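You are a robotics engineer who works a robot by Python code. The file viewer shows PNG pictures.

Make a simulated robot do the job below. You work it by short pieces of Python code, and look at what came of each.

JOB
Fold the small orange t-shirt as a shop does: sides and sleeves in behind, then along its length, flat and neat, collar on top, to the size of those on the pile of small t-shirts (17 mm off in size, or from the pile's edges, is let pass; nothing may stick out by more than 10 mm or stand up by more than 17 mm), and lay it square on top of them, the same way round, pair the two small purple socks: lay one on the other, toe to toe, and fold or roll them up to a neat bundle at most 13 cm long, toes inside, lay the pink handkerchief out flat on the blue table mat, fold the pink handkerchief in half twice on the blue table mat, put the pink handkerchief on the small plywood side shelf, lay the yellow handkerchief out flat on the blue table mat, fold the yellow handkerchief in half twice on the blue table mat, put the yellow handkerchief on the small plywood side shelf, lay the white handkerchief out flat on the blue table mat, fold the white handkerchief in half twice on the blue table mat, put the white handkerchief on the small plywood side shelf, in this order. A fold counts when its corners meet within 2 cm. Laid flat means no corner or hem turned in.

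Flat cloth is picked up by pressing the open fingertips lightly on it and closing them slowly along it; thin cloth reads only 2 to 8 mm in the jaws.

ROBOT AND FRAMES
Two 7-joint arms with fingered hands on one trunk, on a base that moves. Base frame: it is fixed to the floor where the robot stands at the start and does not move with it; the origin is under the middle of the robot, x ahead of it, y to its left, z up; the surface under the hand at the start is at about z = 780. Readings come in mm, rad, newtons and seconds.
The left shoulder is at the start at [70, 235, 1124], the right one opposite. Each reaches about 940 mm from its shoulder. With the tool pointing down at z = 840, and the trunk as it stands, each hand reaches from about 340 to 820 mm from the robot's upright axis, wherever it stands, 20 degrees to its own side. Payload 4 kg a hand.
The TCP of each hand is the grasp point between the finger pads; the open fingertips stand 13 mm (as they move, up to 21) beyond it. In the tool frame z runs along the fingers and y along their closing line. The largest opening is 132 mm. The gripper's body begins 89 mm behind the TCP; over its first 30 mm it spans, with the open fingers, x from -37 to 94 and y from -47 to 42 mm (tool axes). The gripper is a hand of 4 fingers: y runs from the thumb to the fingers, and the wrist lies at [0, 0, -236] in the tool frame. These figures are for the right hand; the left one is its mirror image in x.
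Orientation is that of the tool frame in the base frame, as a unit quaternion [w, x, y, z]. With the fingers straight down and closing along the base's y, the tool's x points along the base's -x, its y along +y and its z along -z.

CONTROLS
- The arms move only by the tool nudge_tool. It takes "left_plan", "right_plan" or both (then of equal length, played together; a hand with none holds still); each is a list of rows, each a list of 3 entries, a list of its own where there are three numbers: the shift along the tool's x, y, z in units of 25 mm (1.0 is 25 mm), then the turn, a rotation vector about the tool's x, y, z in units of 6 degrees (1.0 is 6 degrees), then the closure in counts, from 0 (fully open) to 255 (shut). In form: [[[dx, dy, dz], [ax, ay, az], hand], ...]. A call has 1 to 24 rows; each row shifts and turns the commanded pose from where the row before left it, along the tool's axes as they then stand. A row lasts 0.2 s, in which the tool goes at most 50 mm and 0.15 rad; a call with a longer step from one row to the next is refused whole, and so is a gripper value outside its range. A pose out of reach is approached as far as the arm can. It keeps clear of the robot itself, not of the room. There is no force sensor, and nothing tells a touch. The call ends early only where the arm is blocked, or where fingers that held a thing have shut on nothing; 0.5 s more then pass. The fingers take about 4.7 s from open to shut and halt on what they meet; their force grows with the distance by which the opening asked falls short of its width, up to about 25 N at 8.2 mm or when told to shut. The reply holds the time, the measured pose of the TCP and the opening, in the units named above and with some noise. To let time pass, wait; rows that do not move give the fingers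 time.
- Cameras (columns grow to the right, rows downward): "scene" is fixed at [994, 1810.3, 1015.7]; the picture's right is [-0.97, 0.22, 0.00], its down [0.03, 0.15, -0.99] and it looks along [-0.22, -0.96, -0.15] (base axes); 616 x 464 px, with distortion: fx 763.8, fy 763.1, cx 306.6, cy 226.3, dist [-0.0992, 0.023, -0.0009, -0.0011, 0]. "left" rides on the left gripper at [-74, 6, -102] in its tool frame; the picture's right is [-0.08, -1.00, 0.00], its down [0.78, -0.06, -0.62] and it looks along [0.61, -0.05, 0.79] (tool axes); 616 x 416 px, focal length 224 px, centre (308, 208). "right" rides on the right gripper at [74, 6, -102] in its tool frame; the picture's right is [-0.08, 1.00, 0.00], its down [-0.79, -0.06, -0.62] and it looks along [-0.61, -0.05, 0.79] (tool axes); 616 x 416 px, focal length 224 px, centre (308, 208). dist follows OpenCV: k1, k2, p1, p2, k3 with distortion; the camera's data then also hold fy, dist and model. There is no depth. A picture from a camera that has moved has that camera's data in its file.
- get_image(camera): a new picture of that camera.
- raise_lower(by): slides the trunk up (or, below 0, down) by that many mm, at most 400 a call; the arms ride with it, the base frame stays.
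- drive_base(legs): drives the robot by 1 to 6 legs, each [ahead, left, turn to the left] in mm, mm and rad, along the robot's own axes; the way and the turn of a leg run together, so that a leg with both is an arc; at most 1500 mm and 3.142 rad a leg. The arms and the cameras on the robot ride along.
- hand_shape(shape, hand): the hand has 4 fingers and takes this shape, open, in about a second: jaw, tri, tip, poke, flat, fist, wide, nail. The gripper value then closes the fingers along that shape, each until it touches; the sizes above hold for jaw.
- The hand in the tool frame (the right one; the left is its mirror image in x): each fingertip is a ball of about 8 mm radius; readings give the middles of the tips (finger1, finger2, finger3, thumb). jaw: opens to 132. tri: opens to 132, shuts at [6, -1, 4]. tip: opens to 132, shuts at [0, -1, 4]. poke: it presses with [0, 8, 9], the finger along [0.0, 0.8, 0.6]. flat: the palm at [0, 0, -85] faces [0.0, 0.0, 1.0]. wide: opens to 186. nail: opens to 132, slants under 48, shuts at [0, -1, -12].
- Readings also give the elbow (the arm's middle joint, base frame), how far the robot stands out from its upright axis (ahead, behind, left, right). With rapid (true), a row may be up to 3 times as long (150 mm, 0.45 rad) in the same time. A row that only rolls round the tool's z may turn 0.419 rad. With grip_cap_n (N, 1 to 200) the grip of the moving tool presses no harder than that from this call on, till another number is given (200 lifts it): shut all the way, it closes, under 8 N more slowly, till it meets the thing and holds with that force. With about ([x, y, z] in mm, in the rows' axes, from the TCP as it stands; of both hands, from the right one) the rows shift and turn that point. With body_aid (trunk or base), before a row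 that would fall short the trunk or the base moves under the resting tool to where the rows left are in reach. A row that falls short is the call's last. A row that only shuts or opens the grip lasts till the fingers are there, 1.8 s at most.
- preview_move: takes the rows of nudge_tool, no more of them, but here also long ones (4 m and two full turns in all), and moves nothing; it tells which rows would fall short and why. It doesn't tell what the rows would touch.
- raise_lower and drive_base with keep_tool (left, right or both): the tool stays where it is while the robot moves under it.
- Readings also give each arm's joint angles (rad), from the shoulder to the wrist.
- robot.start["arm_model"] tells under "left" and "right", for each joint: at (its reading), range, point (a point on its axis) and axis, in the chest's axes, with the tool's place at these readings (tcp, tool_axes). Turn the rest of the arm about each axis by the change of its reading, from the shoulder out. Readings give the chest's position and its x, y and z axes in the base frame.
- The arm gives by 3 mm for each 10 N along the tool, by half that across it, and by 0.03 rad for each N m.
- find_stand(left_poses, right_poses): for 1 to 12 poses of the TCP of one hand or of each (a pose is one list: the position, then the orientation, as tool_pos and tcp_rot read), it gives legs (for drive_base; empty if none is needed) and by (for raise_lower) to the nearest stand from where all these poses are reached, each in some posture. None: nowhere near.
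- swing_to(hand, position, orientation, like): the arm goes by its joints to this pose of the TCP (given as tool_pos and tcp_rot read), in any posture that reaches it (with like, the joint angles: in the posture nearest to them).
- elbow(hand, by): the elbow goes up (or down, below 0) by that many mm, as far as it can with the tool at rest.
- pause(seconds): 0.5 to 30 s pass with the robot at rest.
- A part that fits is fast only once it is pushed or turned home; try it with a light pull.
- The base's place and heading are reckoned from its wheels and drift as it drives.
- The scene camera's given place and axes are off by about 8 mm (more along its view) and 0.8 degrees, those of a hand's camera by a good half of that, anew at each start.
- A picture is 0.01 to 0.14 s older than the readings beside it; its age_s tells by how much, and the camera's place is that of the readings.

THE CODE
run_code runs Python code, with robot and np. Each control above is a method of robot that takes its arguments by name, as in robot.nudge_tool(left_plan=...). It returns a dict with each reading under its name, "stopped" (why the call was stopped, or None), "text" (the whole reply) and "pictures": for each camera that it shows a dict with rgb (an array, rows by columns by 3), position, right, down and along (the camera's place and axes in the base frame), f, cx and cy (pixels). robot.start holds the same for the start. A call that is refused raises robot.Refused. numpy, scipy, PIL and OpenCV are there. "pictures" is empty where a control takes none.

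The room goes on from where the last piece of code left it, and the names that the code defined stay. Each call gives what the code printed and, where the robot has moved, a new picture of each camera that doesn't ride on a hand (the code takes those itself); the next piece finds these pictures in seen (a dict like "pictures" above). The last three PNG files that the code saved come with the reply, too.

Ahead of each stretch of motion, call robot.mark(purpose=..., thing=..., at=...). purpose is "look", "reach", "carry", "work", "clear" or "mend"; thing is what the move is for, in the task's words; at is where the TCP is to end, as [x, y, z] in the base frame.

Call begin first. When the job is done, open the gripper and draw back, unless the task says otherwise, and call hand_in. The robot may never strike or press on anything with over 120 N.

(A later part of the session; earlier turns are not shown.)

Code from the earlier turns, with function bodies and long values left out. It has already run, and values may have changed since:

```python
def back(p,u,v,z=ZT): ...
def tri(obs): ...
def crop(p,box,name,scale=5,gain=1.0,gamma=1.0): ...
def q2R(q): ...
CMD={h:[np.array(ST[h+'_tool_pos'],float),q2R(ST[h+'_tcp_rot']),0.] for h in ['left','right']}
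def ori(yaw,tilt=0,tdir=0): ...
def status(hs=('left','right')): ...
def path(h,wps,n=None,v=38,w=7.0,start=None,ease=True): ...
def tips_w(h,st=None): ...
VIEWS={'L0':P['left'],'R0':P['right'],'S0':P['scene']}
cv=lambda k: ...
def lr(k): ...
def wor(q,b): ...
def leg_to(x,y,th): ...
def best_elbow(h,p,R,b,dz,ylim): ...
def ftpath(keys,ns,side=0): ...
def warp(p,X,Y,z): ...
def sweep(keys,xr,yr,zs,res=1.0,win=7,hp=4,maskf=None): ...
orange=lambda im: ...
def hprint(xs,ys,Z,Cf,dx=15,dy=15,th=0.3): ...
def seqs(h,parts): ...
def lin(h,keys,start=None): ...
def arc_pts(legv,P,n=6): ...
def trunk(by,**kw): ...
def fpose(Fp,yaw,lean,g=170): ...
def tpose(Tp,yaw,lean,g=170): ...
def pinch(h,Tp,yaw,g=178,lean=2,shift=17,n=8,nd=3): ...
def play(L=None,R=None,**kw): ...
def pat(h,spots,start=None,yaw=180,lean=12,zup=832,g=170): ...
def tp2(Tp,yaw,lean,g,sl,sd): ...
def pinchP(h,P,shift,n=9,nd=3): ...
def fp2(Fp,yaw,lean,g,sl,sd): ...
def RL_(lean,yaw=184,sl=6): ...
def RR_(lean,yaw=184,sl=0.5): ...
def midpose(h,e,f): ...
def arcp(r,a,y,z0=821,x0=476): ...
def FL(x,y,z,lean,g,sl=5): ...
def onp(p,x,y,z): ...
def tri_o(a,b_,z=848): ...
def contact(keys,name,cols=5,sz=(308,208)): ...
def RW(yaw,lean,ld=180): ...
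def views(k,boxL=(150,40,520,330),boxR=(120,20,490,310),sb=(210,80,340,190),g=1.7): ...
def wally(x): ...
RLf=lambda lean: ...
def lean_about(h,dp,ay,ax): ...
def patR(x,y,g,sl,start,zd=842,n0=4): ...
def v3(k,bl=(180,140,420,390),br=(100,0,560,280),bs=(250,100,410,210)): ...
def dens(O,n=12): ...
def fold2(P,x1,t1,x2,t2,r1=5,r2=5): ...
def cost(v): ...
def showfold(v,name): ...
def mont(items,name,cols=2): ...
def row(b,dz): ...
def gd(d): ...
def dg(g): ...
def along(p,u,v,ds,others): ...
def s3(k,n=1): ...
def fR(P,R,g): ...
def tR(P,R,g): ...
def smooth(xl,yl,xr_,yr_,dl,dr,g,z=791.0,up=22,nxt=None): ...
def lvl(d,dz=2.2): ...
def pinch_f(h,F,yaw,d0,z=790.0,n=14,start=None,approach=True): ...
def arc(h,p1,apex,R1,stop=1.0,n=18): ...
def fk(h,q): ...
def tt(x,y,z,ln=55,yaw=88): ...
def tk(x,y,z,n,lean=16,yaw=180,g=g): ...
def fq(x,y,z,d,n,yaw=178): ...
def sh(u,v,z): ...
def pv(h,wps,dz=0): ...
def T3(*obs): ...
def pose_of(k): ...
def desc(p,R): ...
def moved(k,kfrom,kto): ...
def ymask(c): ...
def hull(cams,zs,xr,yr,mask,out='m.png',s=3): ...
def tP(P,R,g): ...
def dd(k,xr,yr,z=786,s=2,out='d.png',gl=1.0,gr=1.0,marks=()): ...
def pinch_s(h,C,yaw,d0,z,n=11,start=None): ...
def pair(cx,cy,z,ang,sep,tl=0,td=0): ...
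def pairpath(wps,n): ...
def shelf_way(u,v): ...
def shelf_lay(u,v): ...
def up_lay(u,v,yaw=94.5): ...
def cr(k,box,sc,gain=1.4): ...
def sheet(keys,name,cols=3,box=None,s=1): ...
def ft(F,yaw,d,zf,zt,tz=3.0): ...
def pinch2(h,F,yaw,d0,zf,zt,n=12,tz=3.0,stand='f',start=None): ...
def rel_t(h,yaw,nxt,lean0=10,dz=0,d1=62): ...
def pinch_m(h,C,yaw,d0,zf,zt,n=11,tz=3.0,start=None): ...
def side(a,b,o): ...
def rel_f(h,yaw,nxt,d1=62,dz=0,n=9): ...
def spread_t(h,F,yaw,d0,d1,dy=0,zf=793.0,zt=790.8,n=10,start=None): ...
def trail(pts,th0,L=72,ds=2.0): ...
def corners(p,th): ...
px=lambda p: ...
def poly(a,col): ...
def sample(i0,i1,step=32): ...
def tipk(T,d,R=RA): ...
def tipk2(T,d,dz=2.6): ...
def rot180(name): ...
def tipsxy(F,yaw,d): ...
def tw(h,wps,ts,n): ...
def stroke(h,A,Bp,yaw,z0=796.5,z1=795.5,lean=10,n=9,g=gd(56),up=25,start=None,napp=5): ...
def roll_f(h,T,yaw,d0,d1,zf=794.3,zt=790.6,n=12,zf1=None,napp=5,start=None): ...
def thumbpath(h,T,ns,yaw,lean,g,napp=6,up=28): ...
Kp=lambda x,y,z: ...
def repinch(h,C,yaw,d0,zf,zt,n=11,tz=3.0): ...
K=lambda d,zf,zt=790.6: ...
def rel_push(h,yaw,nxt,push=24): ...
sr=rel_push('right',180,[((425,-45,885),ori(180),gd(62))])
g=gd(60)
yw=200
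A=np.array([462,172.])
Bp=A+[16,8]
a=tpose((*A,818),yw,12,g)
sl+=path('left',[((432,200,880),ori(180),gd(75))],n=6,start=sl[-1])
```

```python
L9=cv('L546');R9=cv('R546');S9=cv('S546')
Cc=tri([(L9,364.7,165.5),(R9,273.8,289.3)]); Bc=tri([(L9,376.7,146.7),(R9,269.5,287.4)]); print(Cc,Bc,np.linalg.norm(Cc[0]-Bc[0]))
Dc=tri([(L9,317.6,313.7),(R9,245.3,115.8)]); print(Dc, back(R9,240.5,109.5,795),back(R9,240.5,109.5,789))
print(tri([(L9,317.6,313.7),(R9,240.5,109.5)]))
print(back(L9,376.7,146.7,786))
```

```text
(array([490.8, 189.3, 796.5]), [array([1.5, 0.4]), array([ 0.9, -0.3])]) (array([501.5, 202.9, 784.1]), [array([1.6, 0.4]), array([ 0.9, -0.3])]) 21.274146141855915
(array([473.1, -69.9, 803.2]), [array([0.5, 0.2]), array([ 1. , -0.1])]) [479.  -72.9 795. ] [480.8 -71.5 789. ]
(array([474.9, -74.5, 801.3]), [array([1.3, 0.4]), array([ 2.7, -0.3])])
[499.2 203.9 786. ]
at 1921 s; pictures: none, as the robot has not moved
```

```python
robot.mark(purpose='work',thing='white handkerchief',at=[474,172,800])
g=gd(56); yw=235
A=np.array([481,178.]); Bp=A+[9,19]
a=tpose((*A,818),yw,12,g)
sl=path('left',[a],n=8)+lin('left',[tpose((*A,800),yw,12,g)+(1,),tpose((*A,793.0),yw,12,g)+(2,),tpose((*Bp,793.0),yw,12,g)+(6,),tpose((*Bp,791),yw,12,g)+(1,),tpose((*Bp,791),yw,12,g)+(2,),tpose((*Bp,815),yw,12,g)+(2,)],start=a)
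sl+=path('left',[((432,225,880),ori(180),gd(75))],n=8,start=sl[-1])
play(L=sl,quiet=True)
s3('547',5); dd('547',(320,540),(-90,230),z=789,s=2.5,gl=1.3,gr=1.3)
crop(VIEWS['L547'],(325,155,395,220),'a.png',scale=12,gain=1.3)
crop(VIEWS['R547'],(255,260,315,300),'b.png',scale=12,gain=1.3); side('a.png','b.png','o.png')
```

```text
at 1930 s; pictures: scene, d.png, o.png
```

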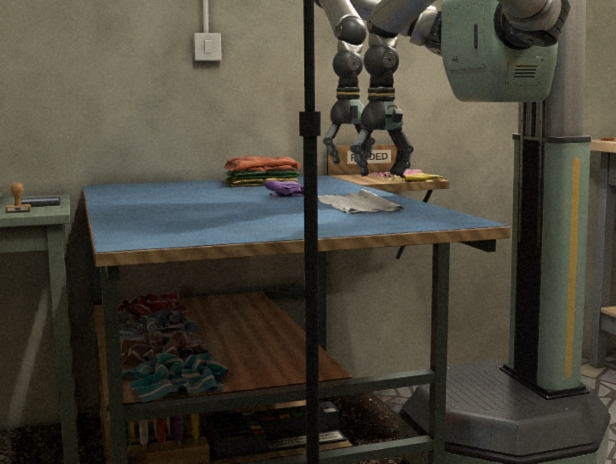

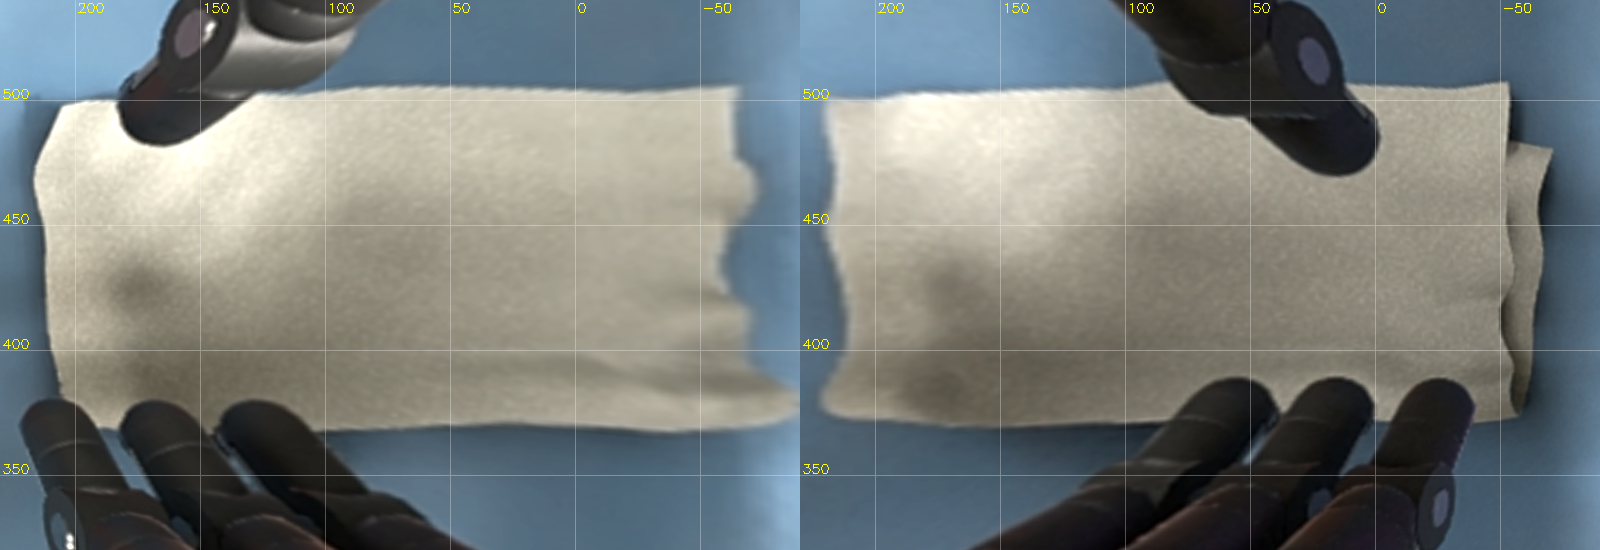

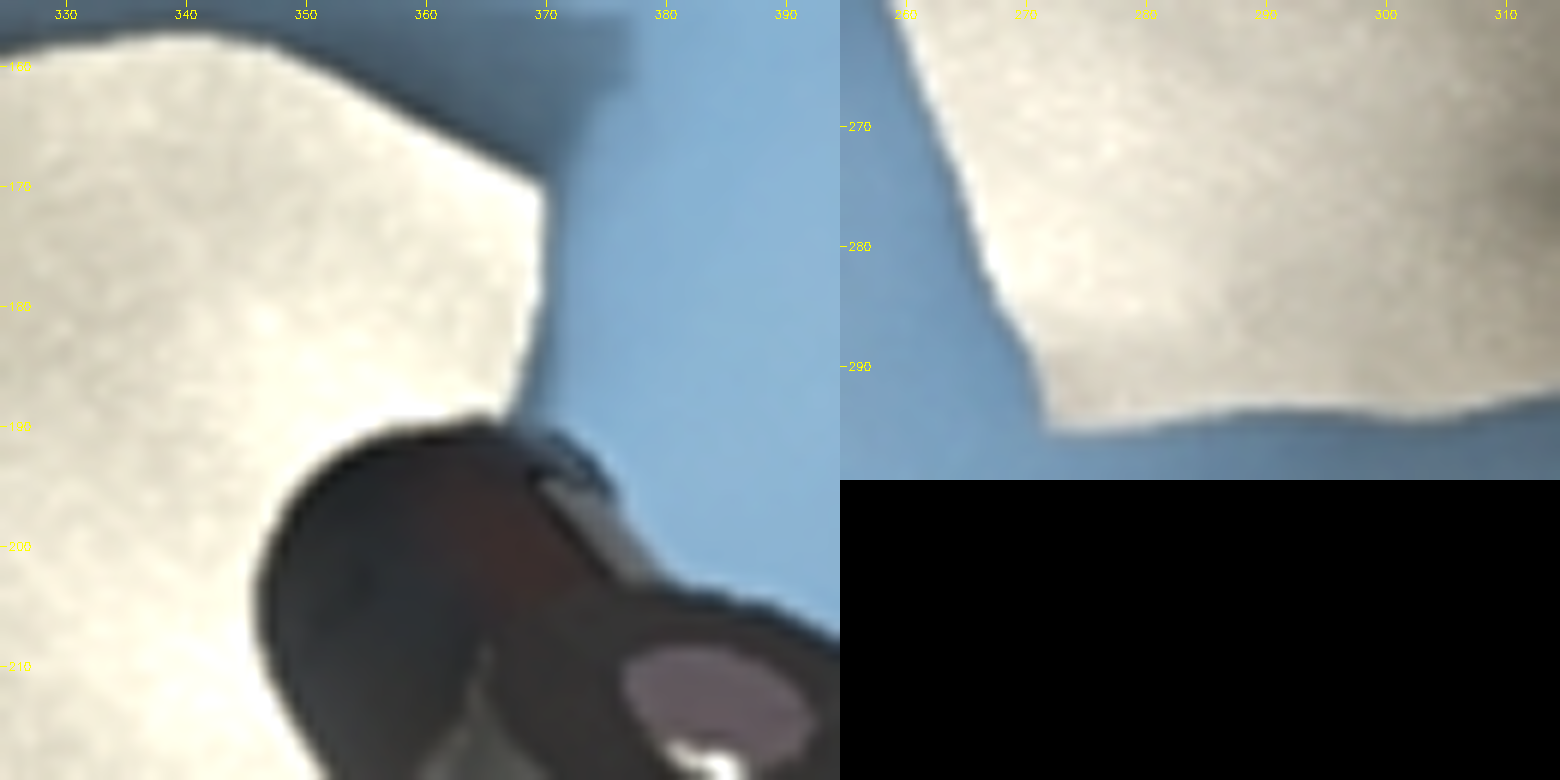

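```python
L9=cv('L547');R9=cv('R547')
print(tri([(L9,370,170),(R9,271.8,295.3)]))
robot.mark(purpose='mend',thing='white handkerchief',at=[430,-45,800])
g=gd(56)
def tdrag(h,A,dl,yw,z=793.0,napp=6,g=g):
    A=np.array(A,float); Bp=A+dl; a=tpose((*A,818),yw,12,g)
    return path(h,[a],n=napp)+lin(h,[tpose((*A,800),yw,12,g)+(1,),tpose((*A,z),yw,12,g)+(2,),tpose((*Bp,z),yw,12,g)+(7,),tpose((*Bp,z),yw,12,g)+(1,),tpose((*Bp,815),yw,12,g)+(2,)],start=a)
sl=tdrag('left',(478,192),(-4,-10),180); sr=tdrag('right',(482,-35),(-21,-8),180)
sl+=path('left',[((432,215,880),ori(180),gd(75))],n=5,start=sl[-1]); sr+=path('right',[((425,-45,880),ori(180),gd(75))],n=5,start=sr[-1])
play(L=sl,R=sr,quiet=True)
s3('548',5); dd('548',(320,540),(-90,230),z=789,s=2.5,gl=1.3,gr=1.3); lr('548')
```

```text
(array([497.3, 208.5, 795. ]), [array([1.5, 0.4]), array([ 0.9, -0.3])])
at 1935 s; pictures: scene, d.png, lr.png
```

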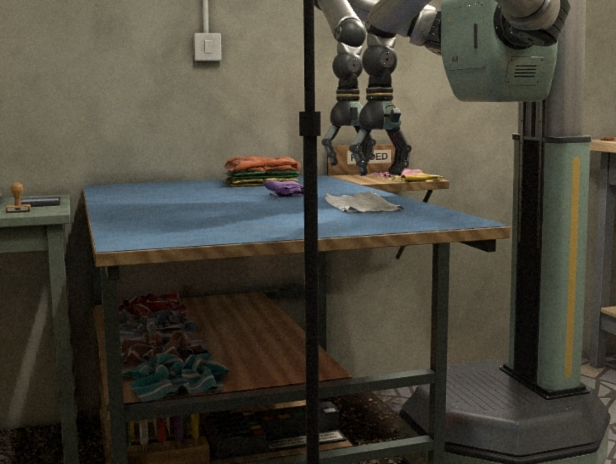

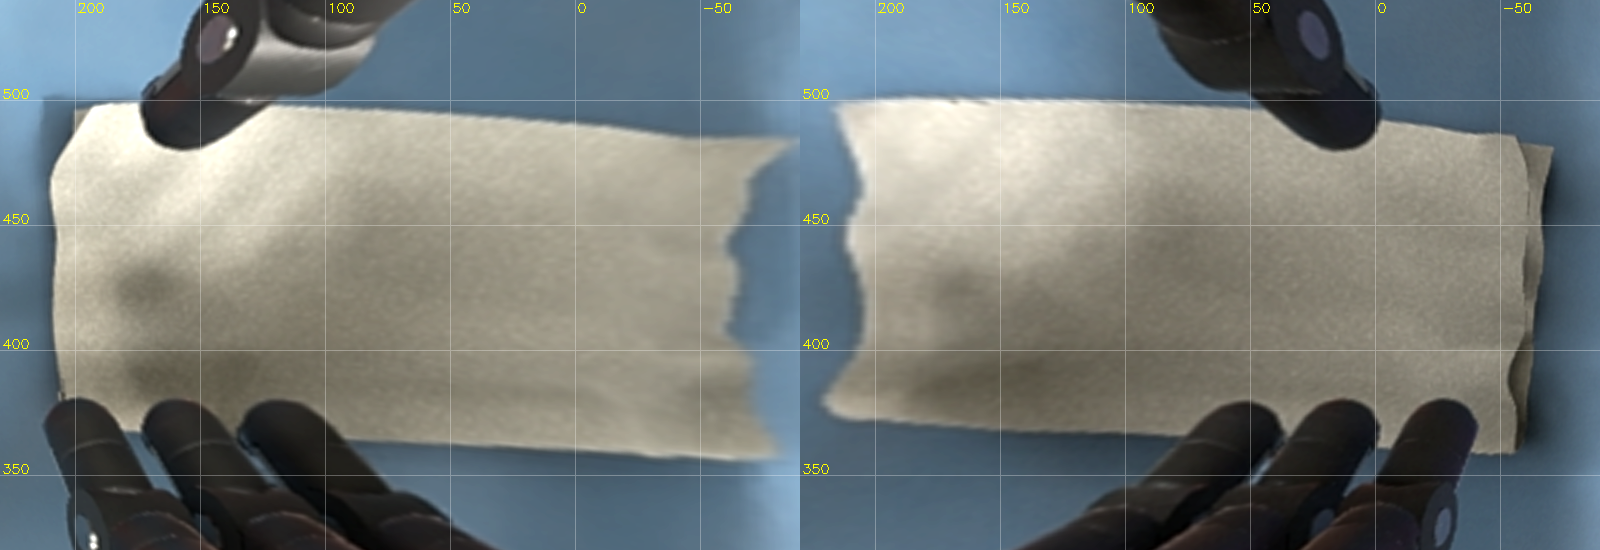

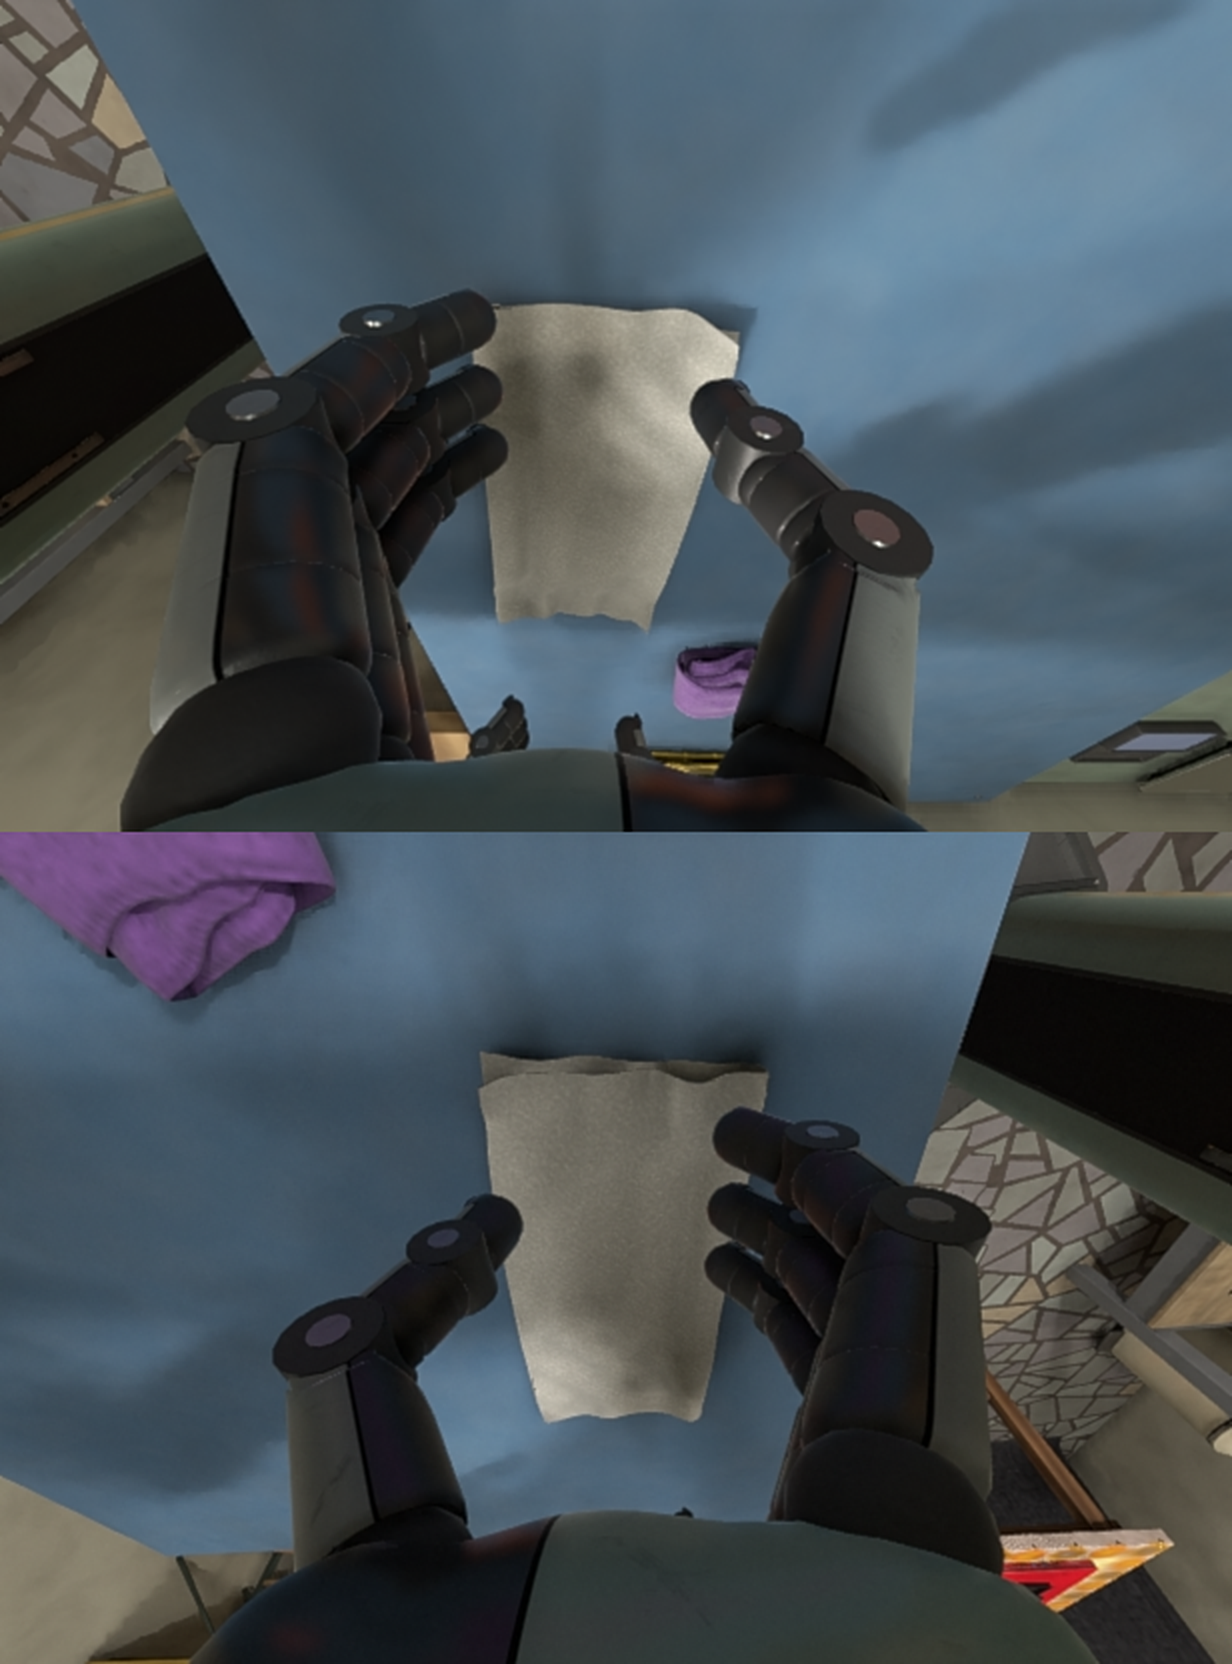

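```python
robot.pause(seconds=0.8)
robot.mark(purpose='reach',thing='white handkerchief',at=[421,-27,796])
YW=87.3
sr=pinch2('right',(421.5,-18),YW,68,791.4,789.4,n=12,tz=2.8)
sl=path('left',[((440,330,900),ori(180,22,270),gd(75))],n=9)
print(len(sr))
play(L=sl,R=sr,quiet=True,grip_cap_n=12); status(['right'])
s3('549',2); lr('549')
```

```text
23
right pos [422.3 -25.3 795.8] err [1.2 1.7 0.8] rot err deg [ 0.2 -0.1  0.2] w 4.5 g 255.0 
   q [1.667, 0.492, -2.044, 2.065, -0.984, -0.143, 1.581] elbow [394.9, -334.9, 1226.9] 
   tips [[24.1, 5.5, 2.6], [1.0, 10.8, 5.8], [-23.2, 3.7, 2.1], [-0.7, -6.7, 1.1]]
t 1944.3 base [-7.8, 25.6, 0.033] chest [9.3, 28.7, 1211.6] stopped None
at 1944 s; pictures: scene, lr.png
```

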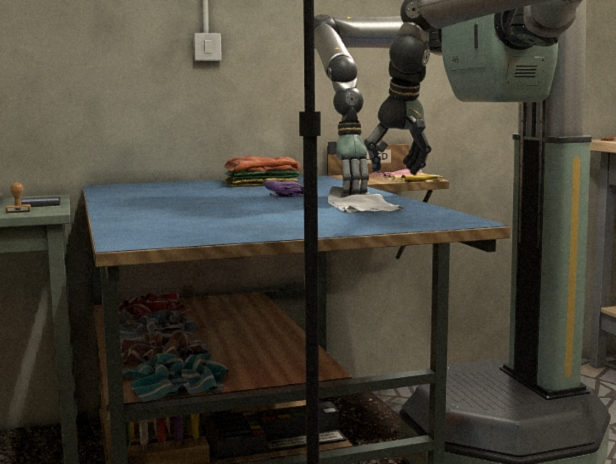

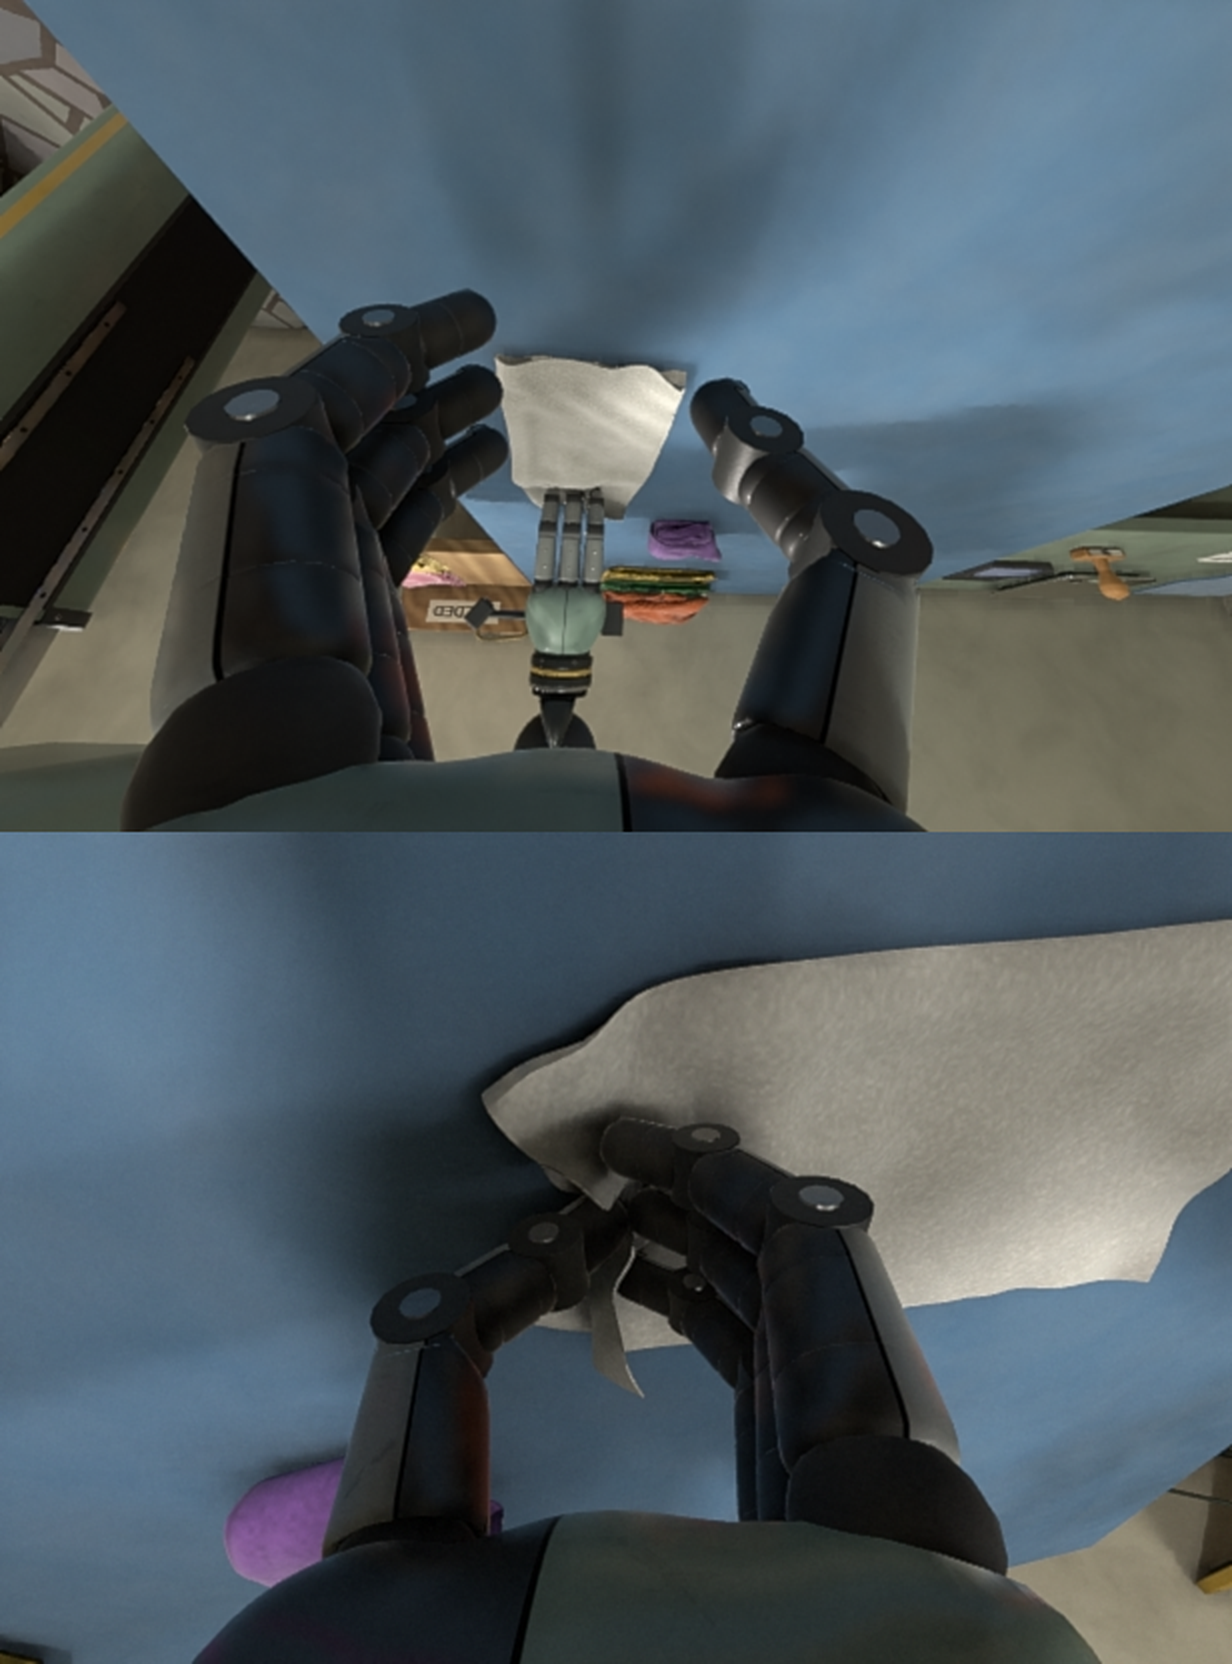

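```python
s3('549',4)
crop(VIEWS['R549'],(230,100,370,295),'a.png',scale=6,gain=2.6)
ks=[k for k in VIEWS if k.startswith('R4') and abs(VIEWS[k]['st']['right_tool_pos'][2]-796)<4 and VIEWS[k]['st']['right_width']<12 and abs(q2R(VIEWS[k]['st']['right_tcp_rot']).as_matrix()[1,1]-1)<0.03]
print([(k,np.round(VIEWS[k]['st']['right_tool_pos']),VIEWS[k]['st']['right_width']) for k in ks])
if ks: crop(VIEWS[ks[-2] if len(ks)>1 else ks[-1]],(230,100,370,295),'b.png',scale=6,gain=2.0); side('a.png','b.png','o.png')
crop(VIEWS['S549'],(310,170,430,220),'s.png',scale=11,gain=1.4)
```

```text
[('R411', array([475., 132., 798.]), 8.0), ('R445', array([419., -30., 795.]), 10.5), ('R450', array([417., 109., 796.]), 10.5), ('R489', array([442., 116., 798.]), 9.8)]
at 1944 s; pictures: o.png, s.png
```

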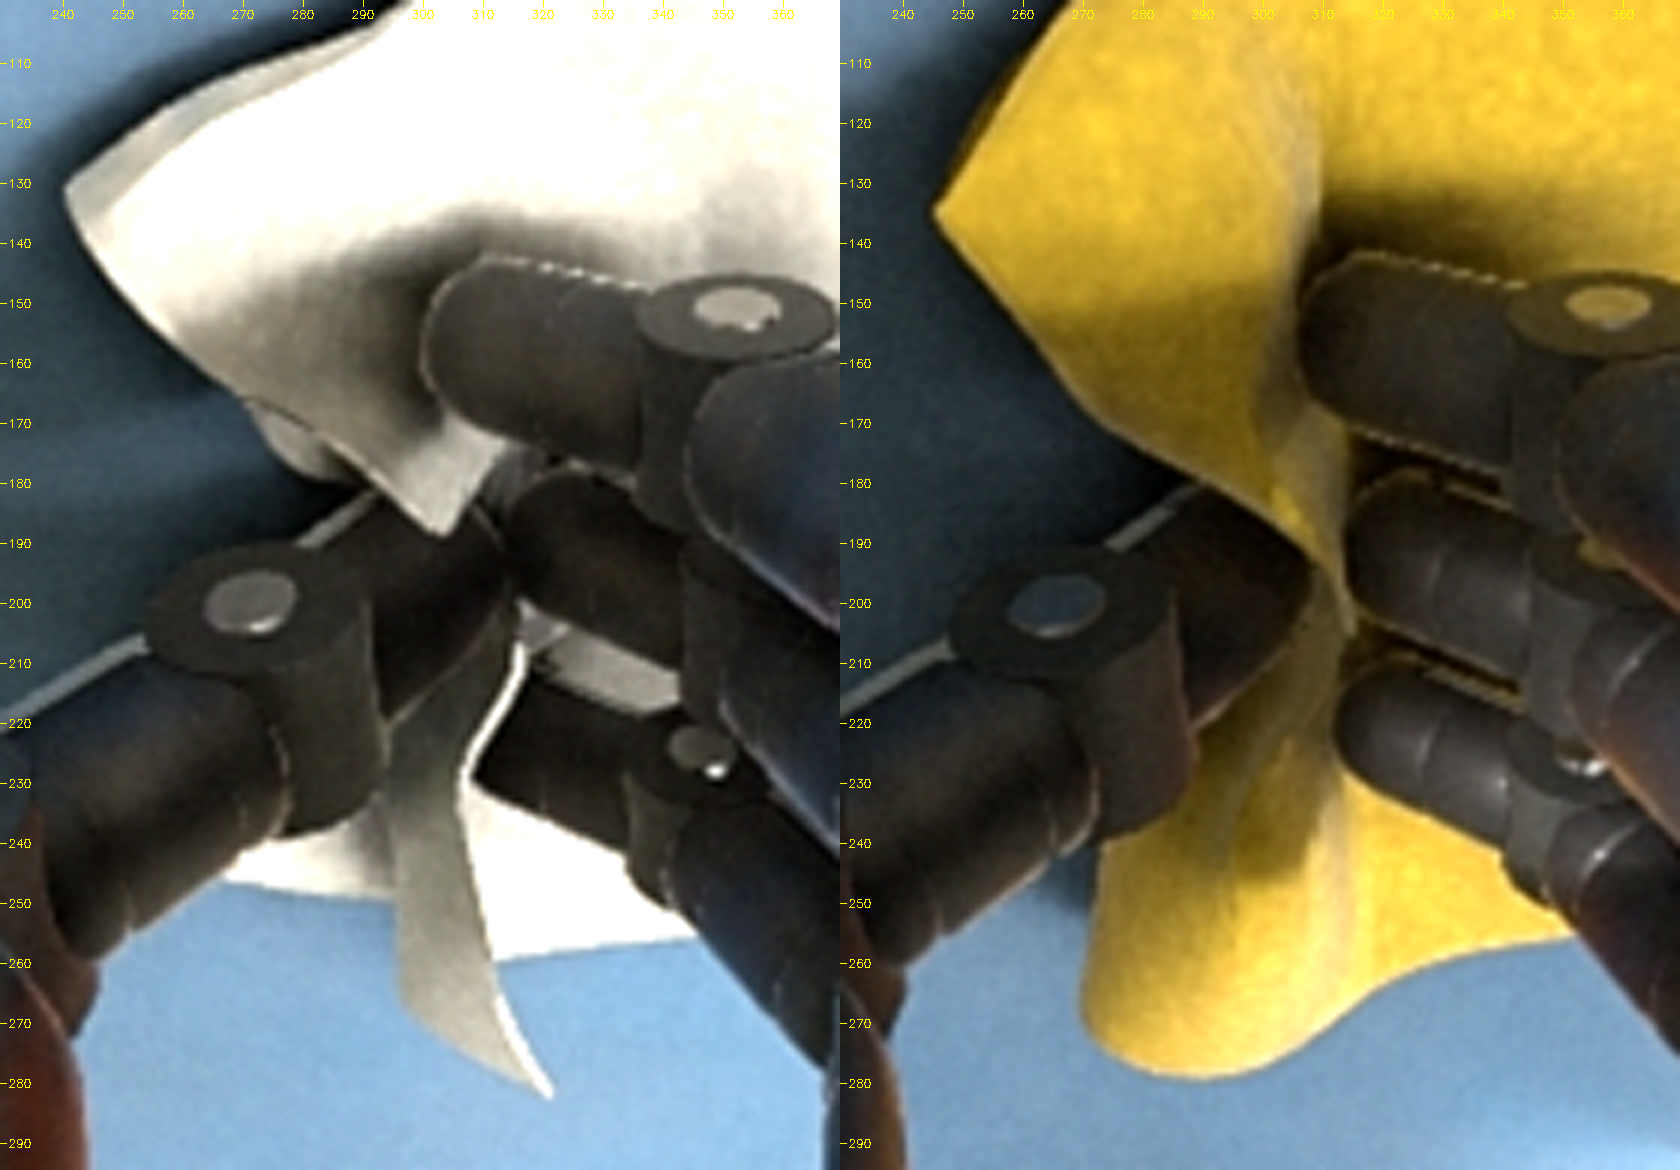

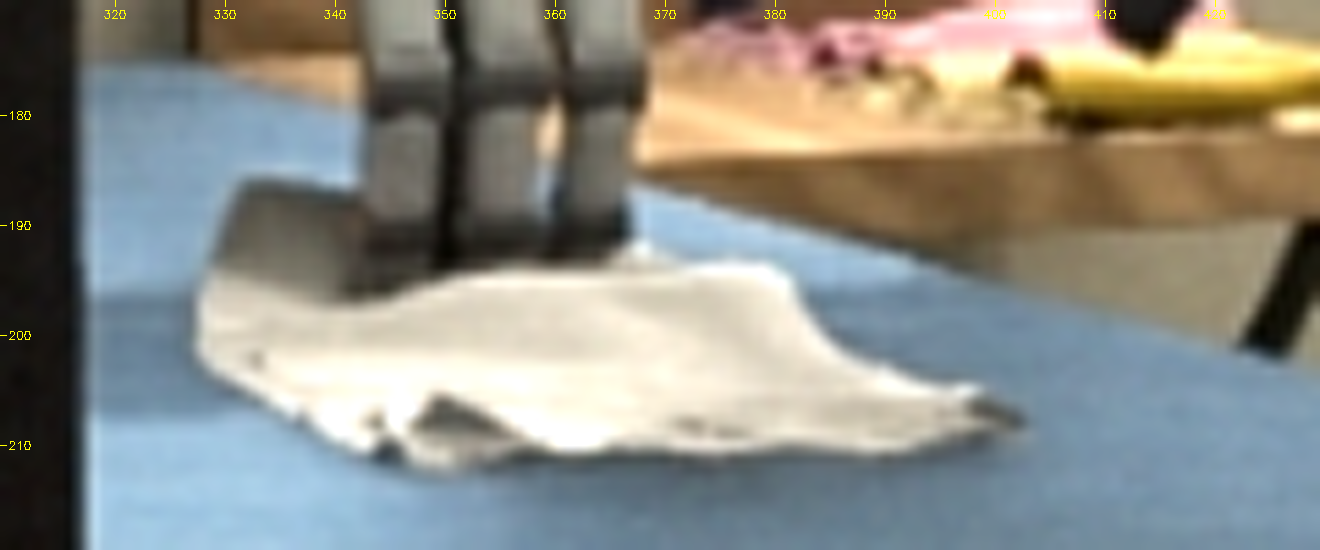

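```python
robot.mark(purpose='mend',thing='white handkerchief',at=[420,-52,796])
F=(421.5,-18)
K=lambda d,zf,zt: ft(F,YW,d,zf,zt,2.8)
keys=[K(30,792,793)+(3,),K(70,792,793)+(8,),K(72,791.8,787.0)+(3,)]
play(R=lin('right',keys),quiet=True); status(['right']); print(tips_w('right'))
s3('550',3); crop(VIEWS['R550'],(200,70,400,295),'a.png',scale=5,gain=2.4)
```

```text
right pos [420.2 -50.9 799.1] err [0.4 2.7 5.7] rot err deg [-0.4 -0.4  0.2] w 53.2 g 150.68181818181816 
   q [1.689, 0.499, -2.054, 2.082, -1.054, -0.134, 1.599] elbow [393.9, -337.0, 1234.1] 
   tips [[22.9, 35.2, 4.9], [-0.2, 34.3, 5.1], [-23.5, 35.1, 5.2], [0.3, -35.3, 3.5]]
t 1947.7 base [-7.8, 25.6, 0.033] chest [8.3, 29.2, 1211.6] stopped None
[[398.9 -14.4 797.2]
 [422.  -16.3 797.1]
 [445.3 -16.6 797.3]
 [418.4 -85.7 792.4]]
at 1948 s; pictures: scene, a.png
```

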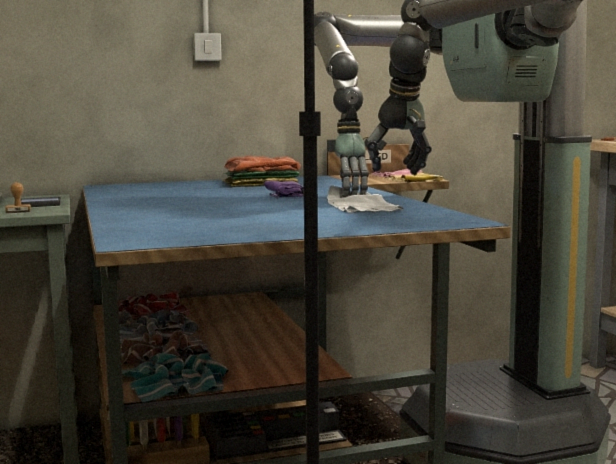

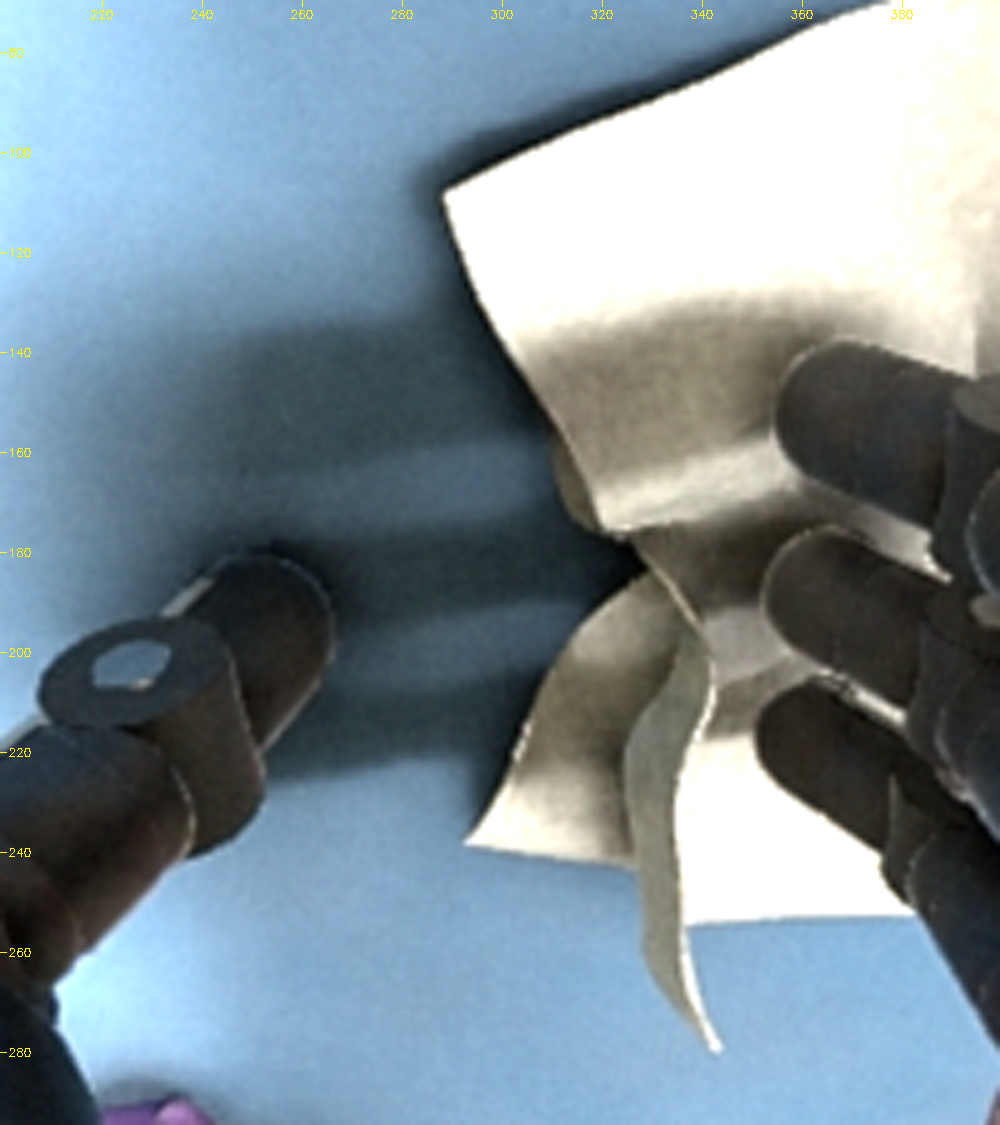

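```python
crop(VIEWS['L550'],(235,165,360,275),'b.png',scale=9,gain=1.4)
dd('550',(320,540),(-110,230),z=789,s=2.4,gl=1.3,gr=1.5)
R9=cv('R550'); 
for p in [(288,108),(294,238),(325,180),(343,280),(318,175)]: print(p,back(R9,*p,788).round(),back(R9,*p,800).round(),back(R9,*p,815).round())
crop(VIEWS['S550'],(310,170,430,220),'s.png',scale=11,gain=1.4)
```

```text
(288, 108) [373. -55. 788.] [370. -55. 800.] [366. -55. 815.]
(294, 238) [464. -65. 788.] [451. -64. 800.] [436. -63. 815.]
(325, 180) [417. -39. 788.] [410. -41. 800.] [400. -42. 815.]
(343, 280) [527. -29. 788.] [508. -31. 800.] [485. -34. 815.]
(318, 175) [413. -43. 788.] [406. -44. 800.] [397. -46. 815.]
at 1948 s; pictures: b.png, d.png, s.png
```

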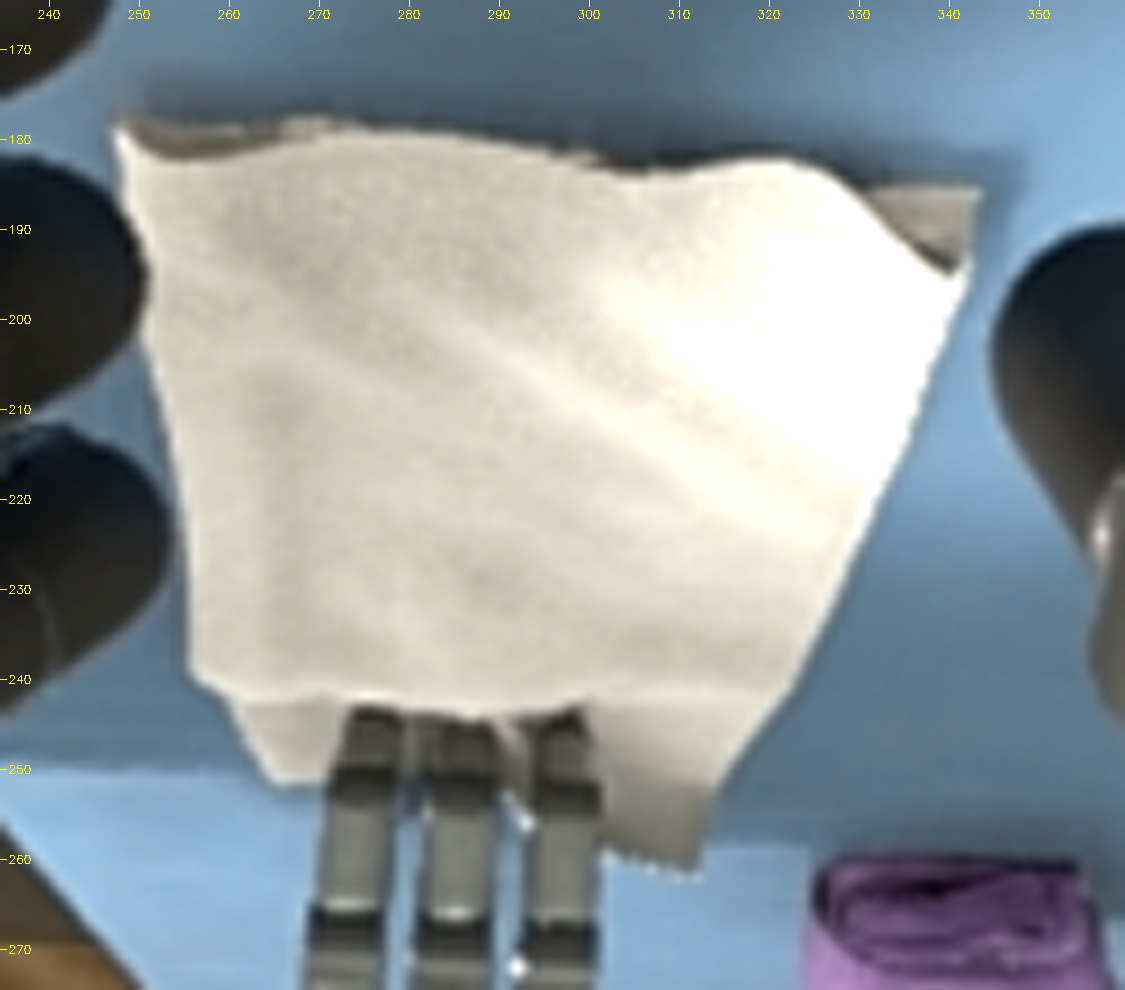

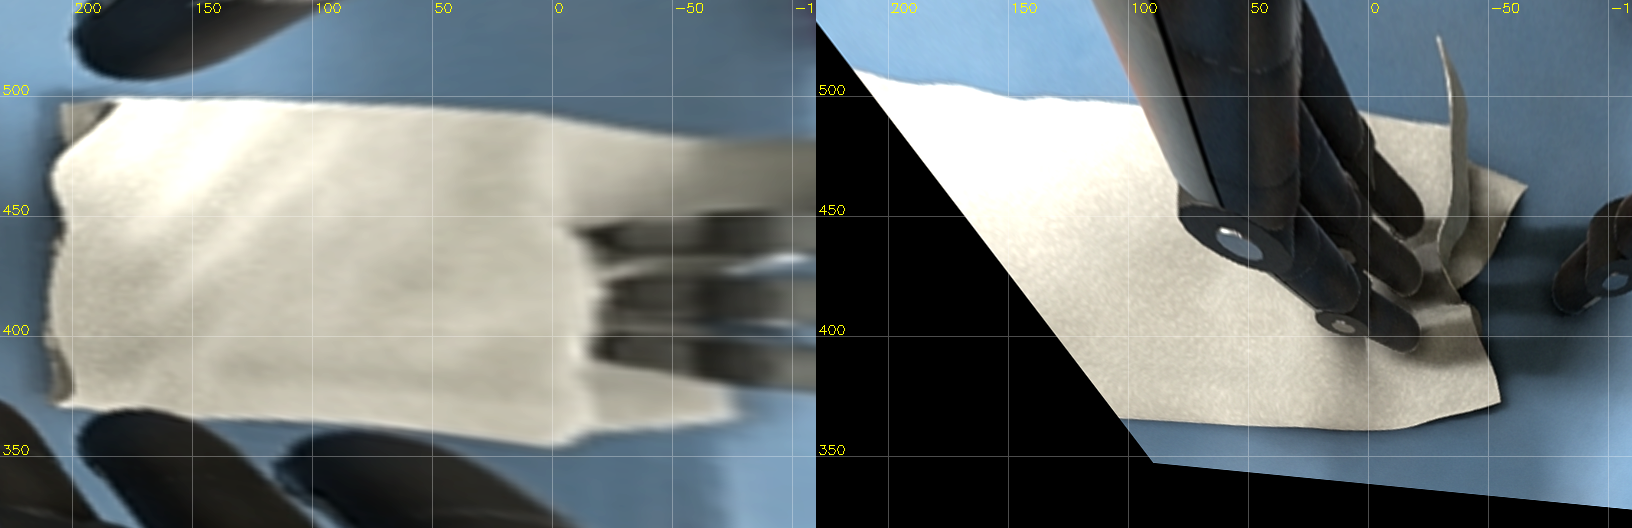

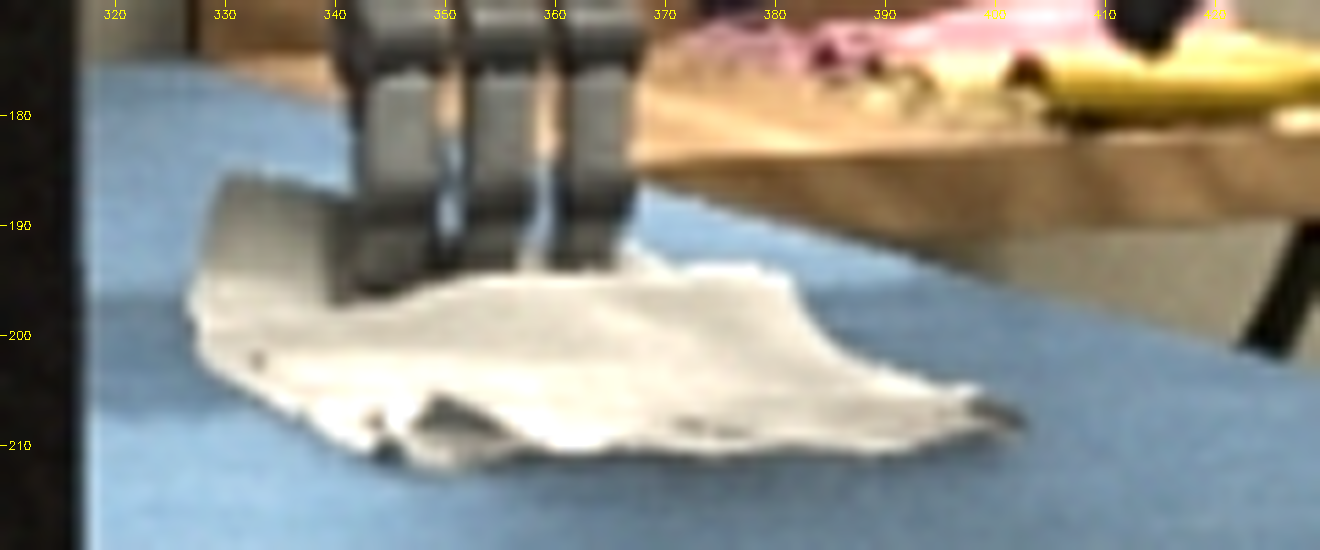

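```python
robot.mark(purpose='mend',thing='white handkerchief',at=[424,-20,835])
play(R=path('right',[((421,-50,820),ori(YW),gd(66)),((430,-18,842),ori(YW),gd(50))],n=6),quiet=True)
s3('551',3); lr('551'); crop(VIEWS['S551'],(310,170,430,220),'s.png',scale=11,gain=1.4)
```

```text
at 1950 s; pictures: scene, lr.png, s.png
```

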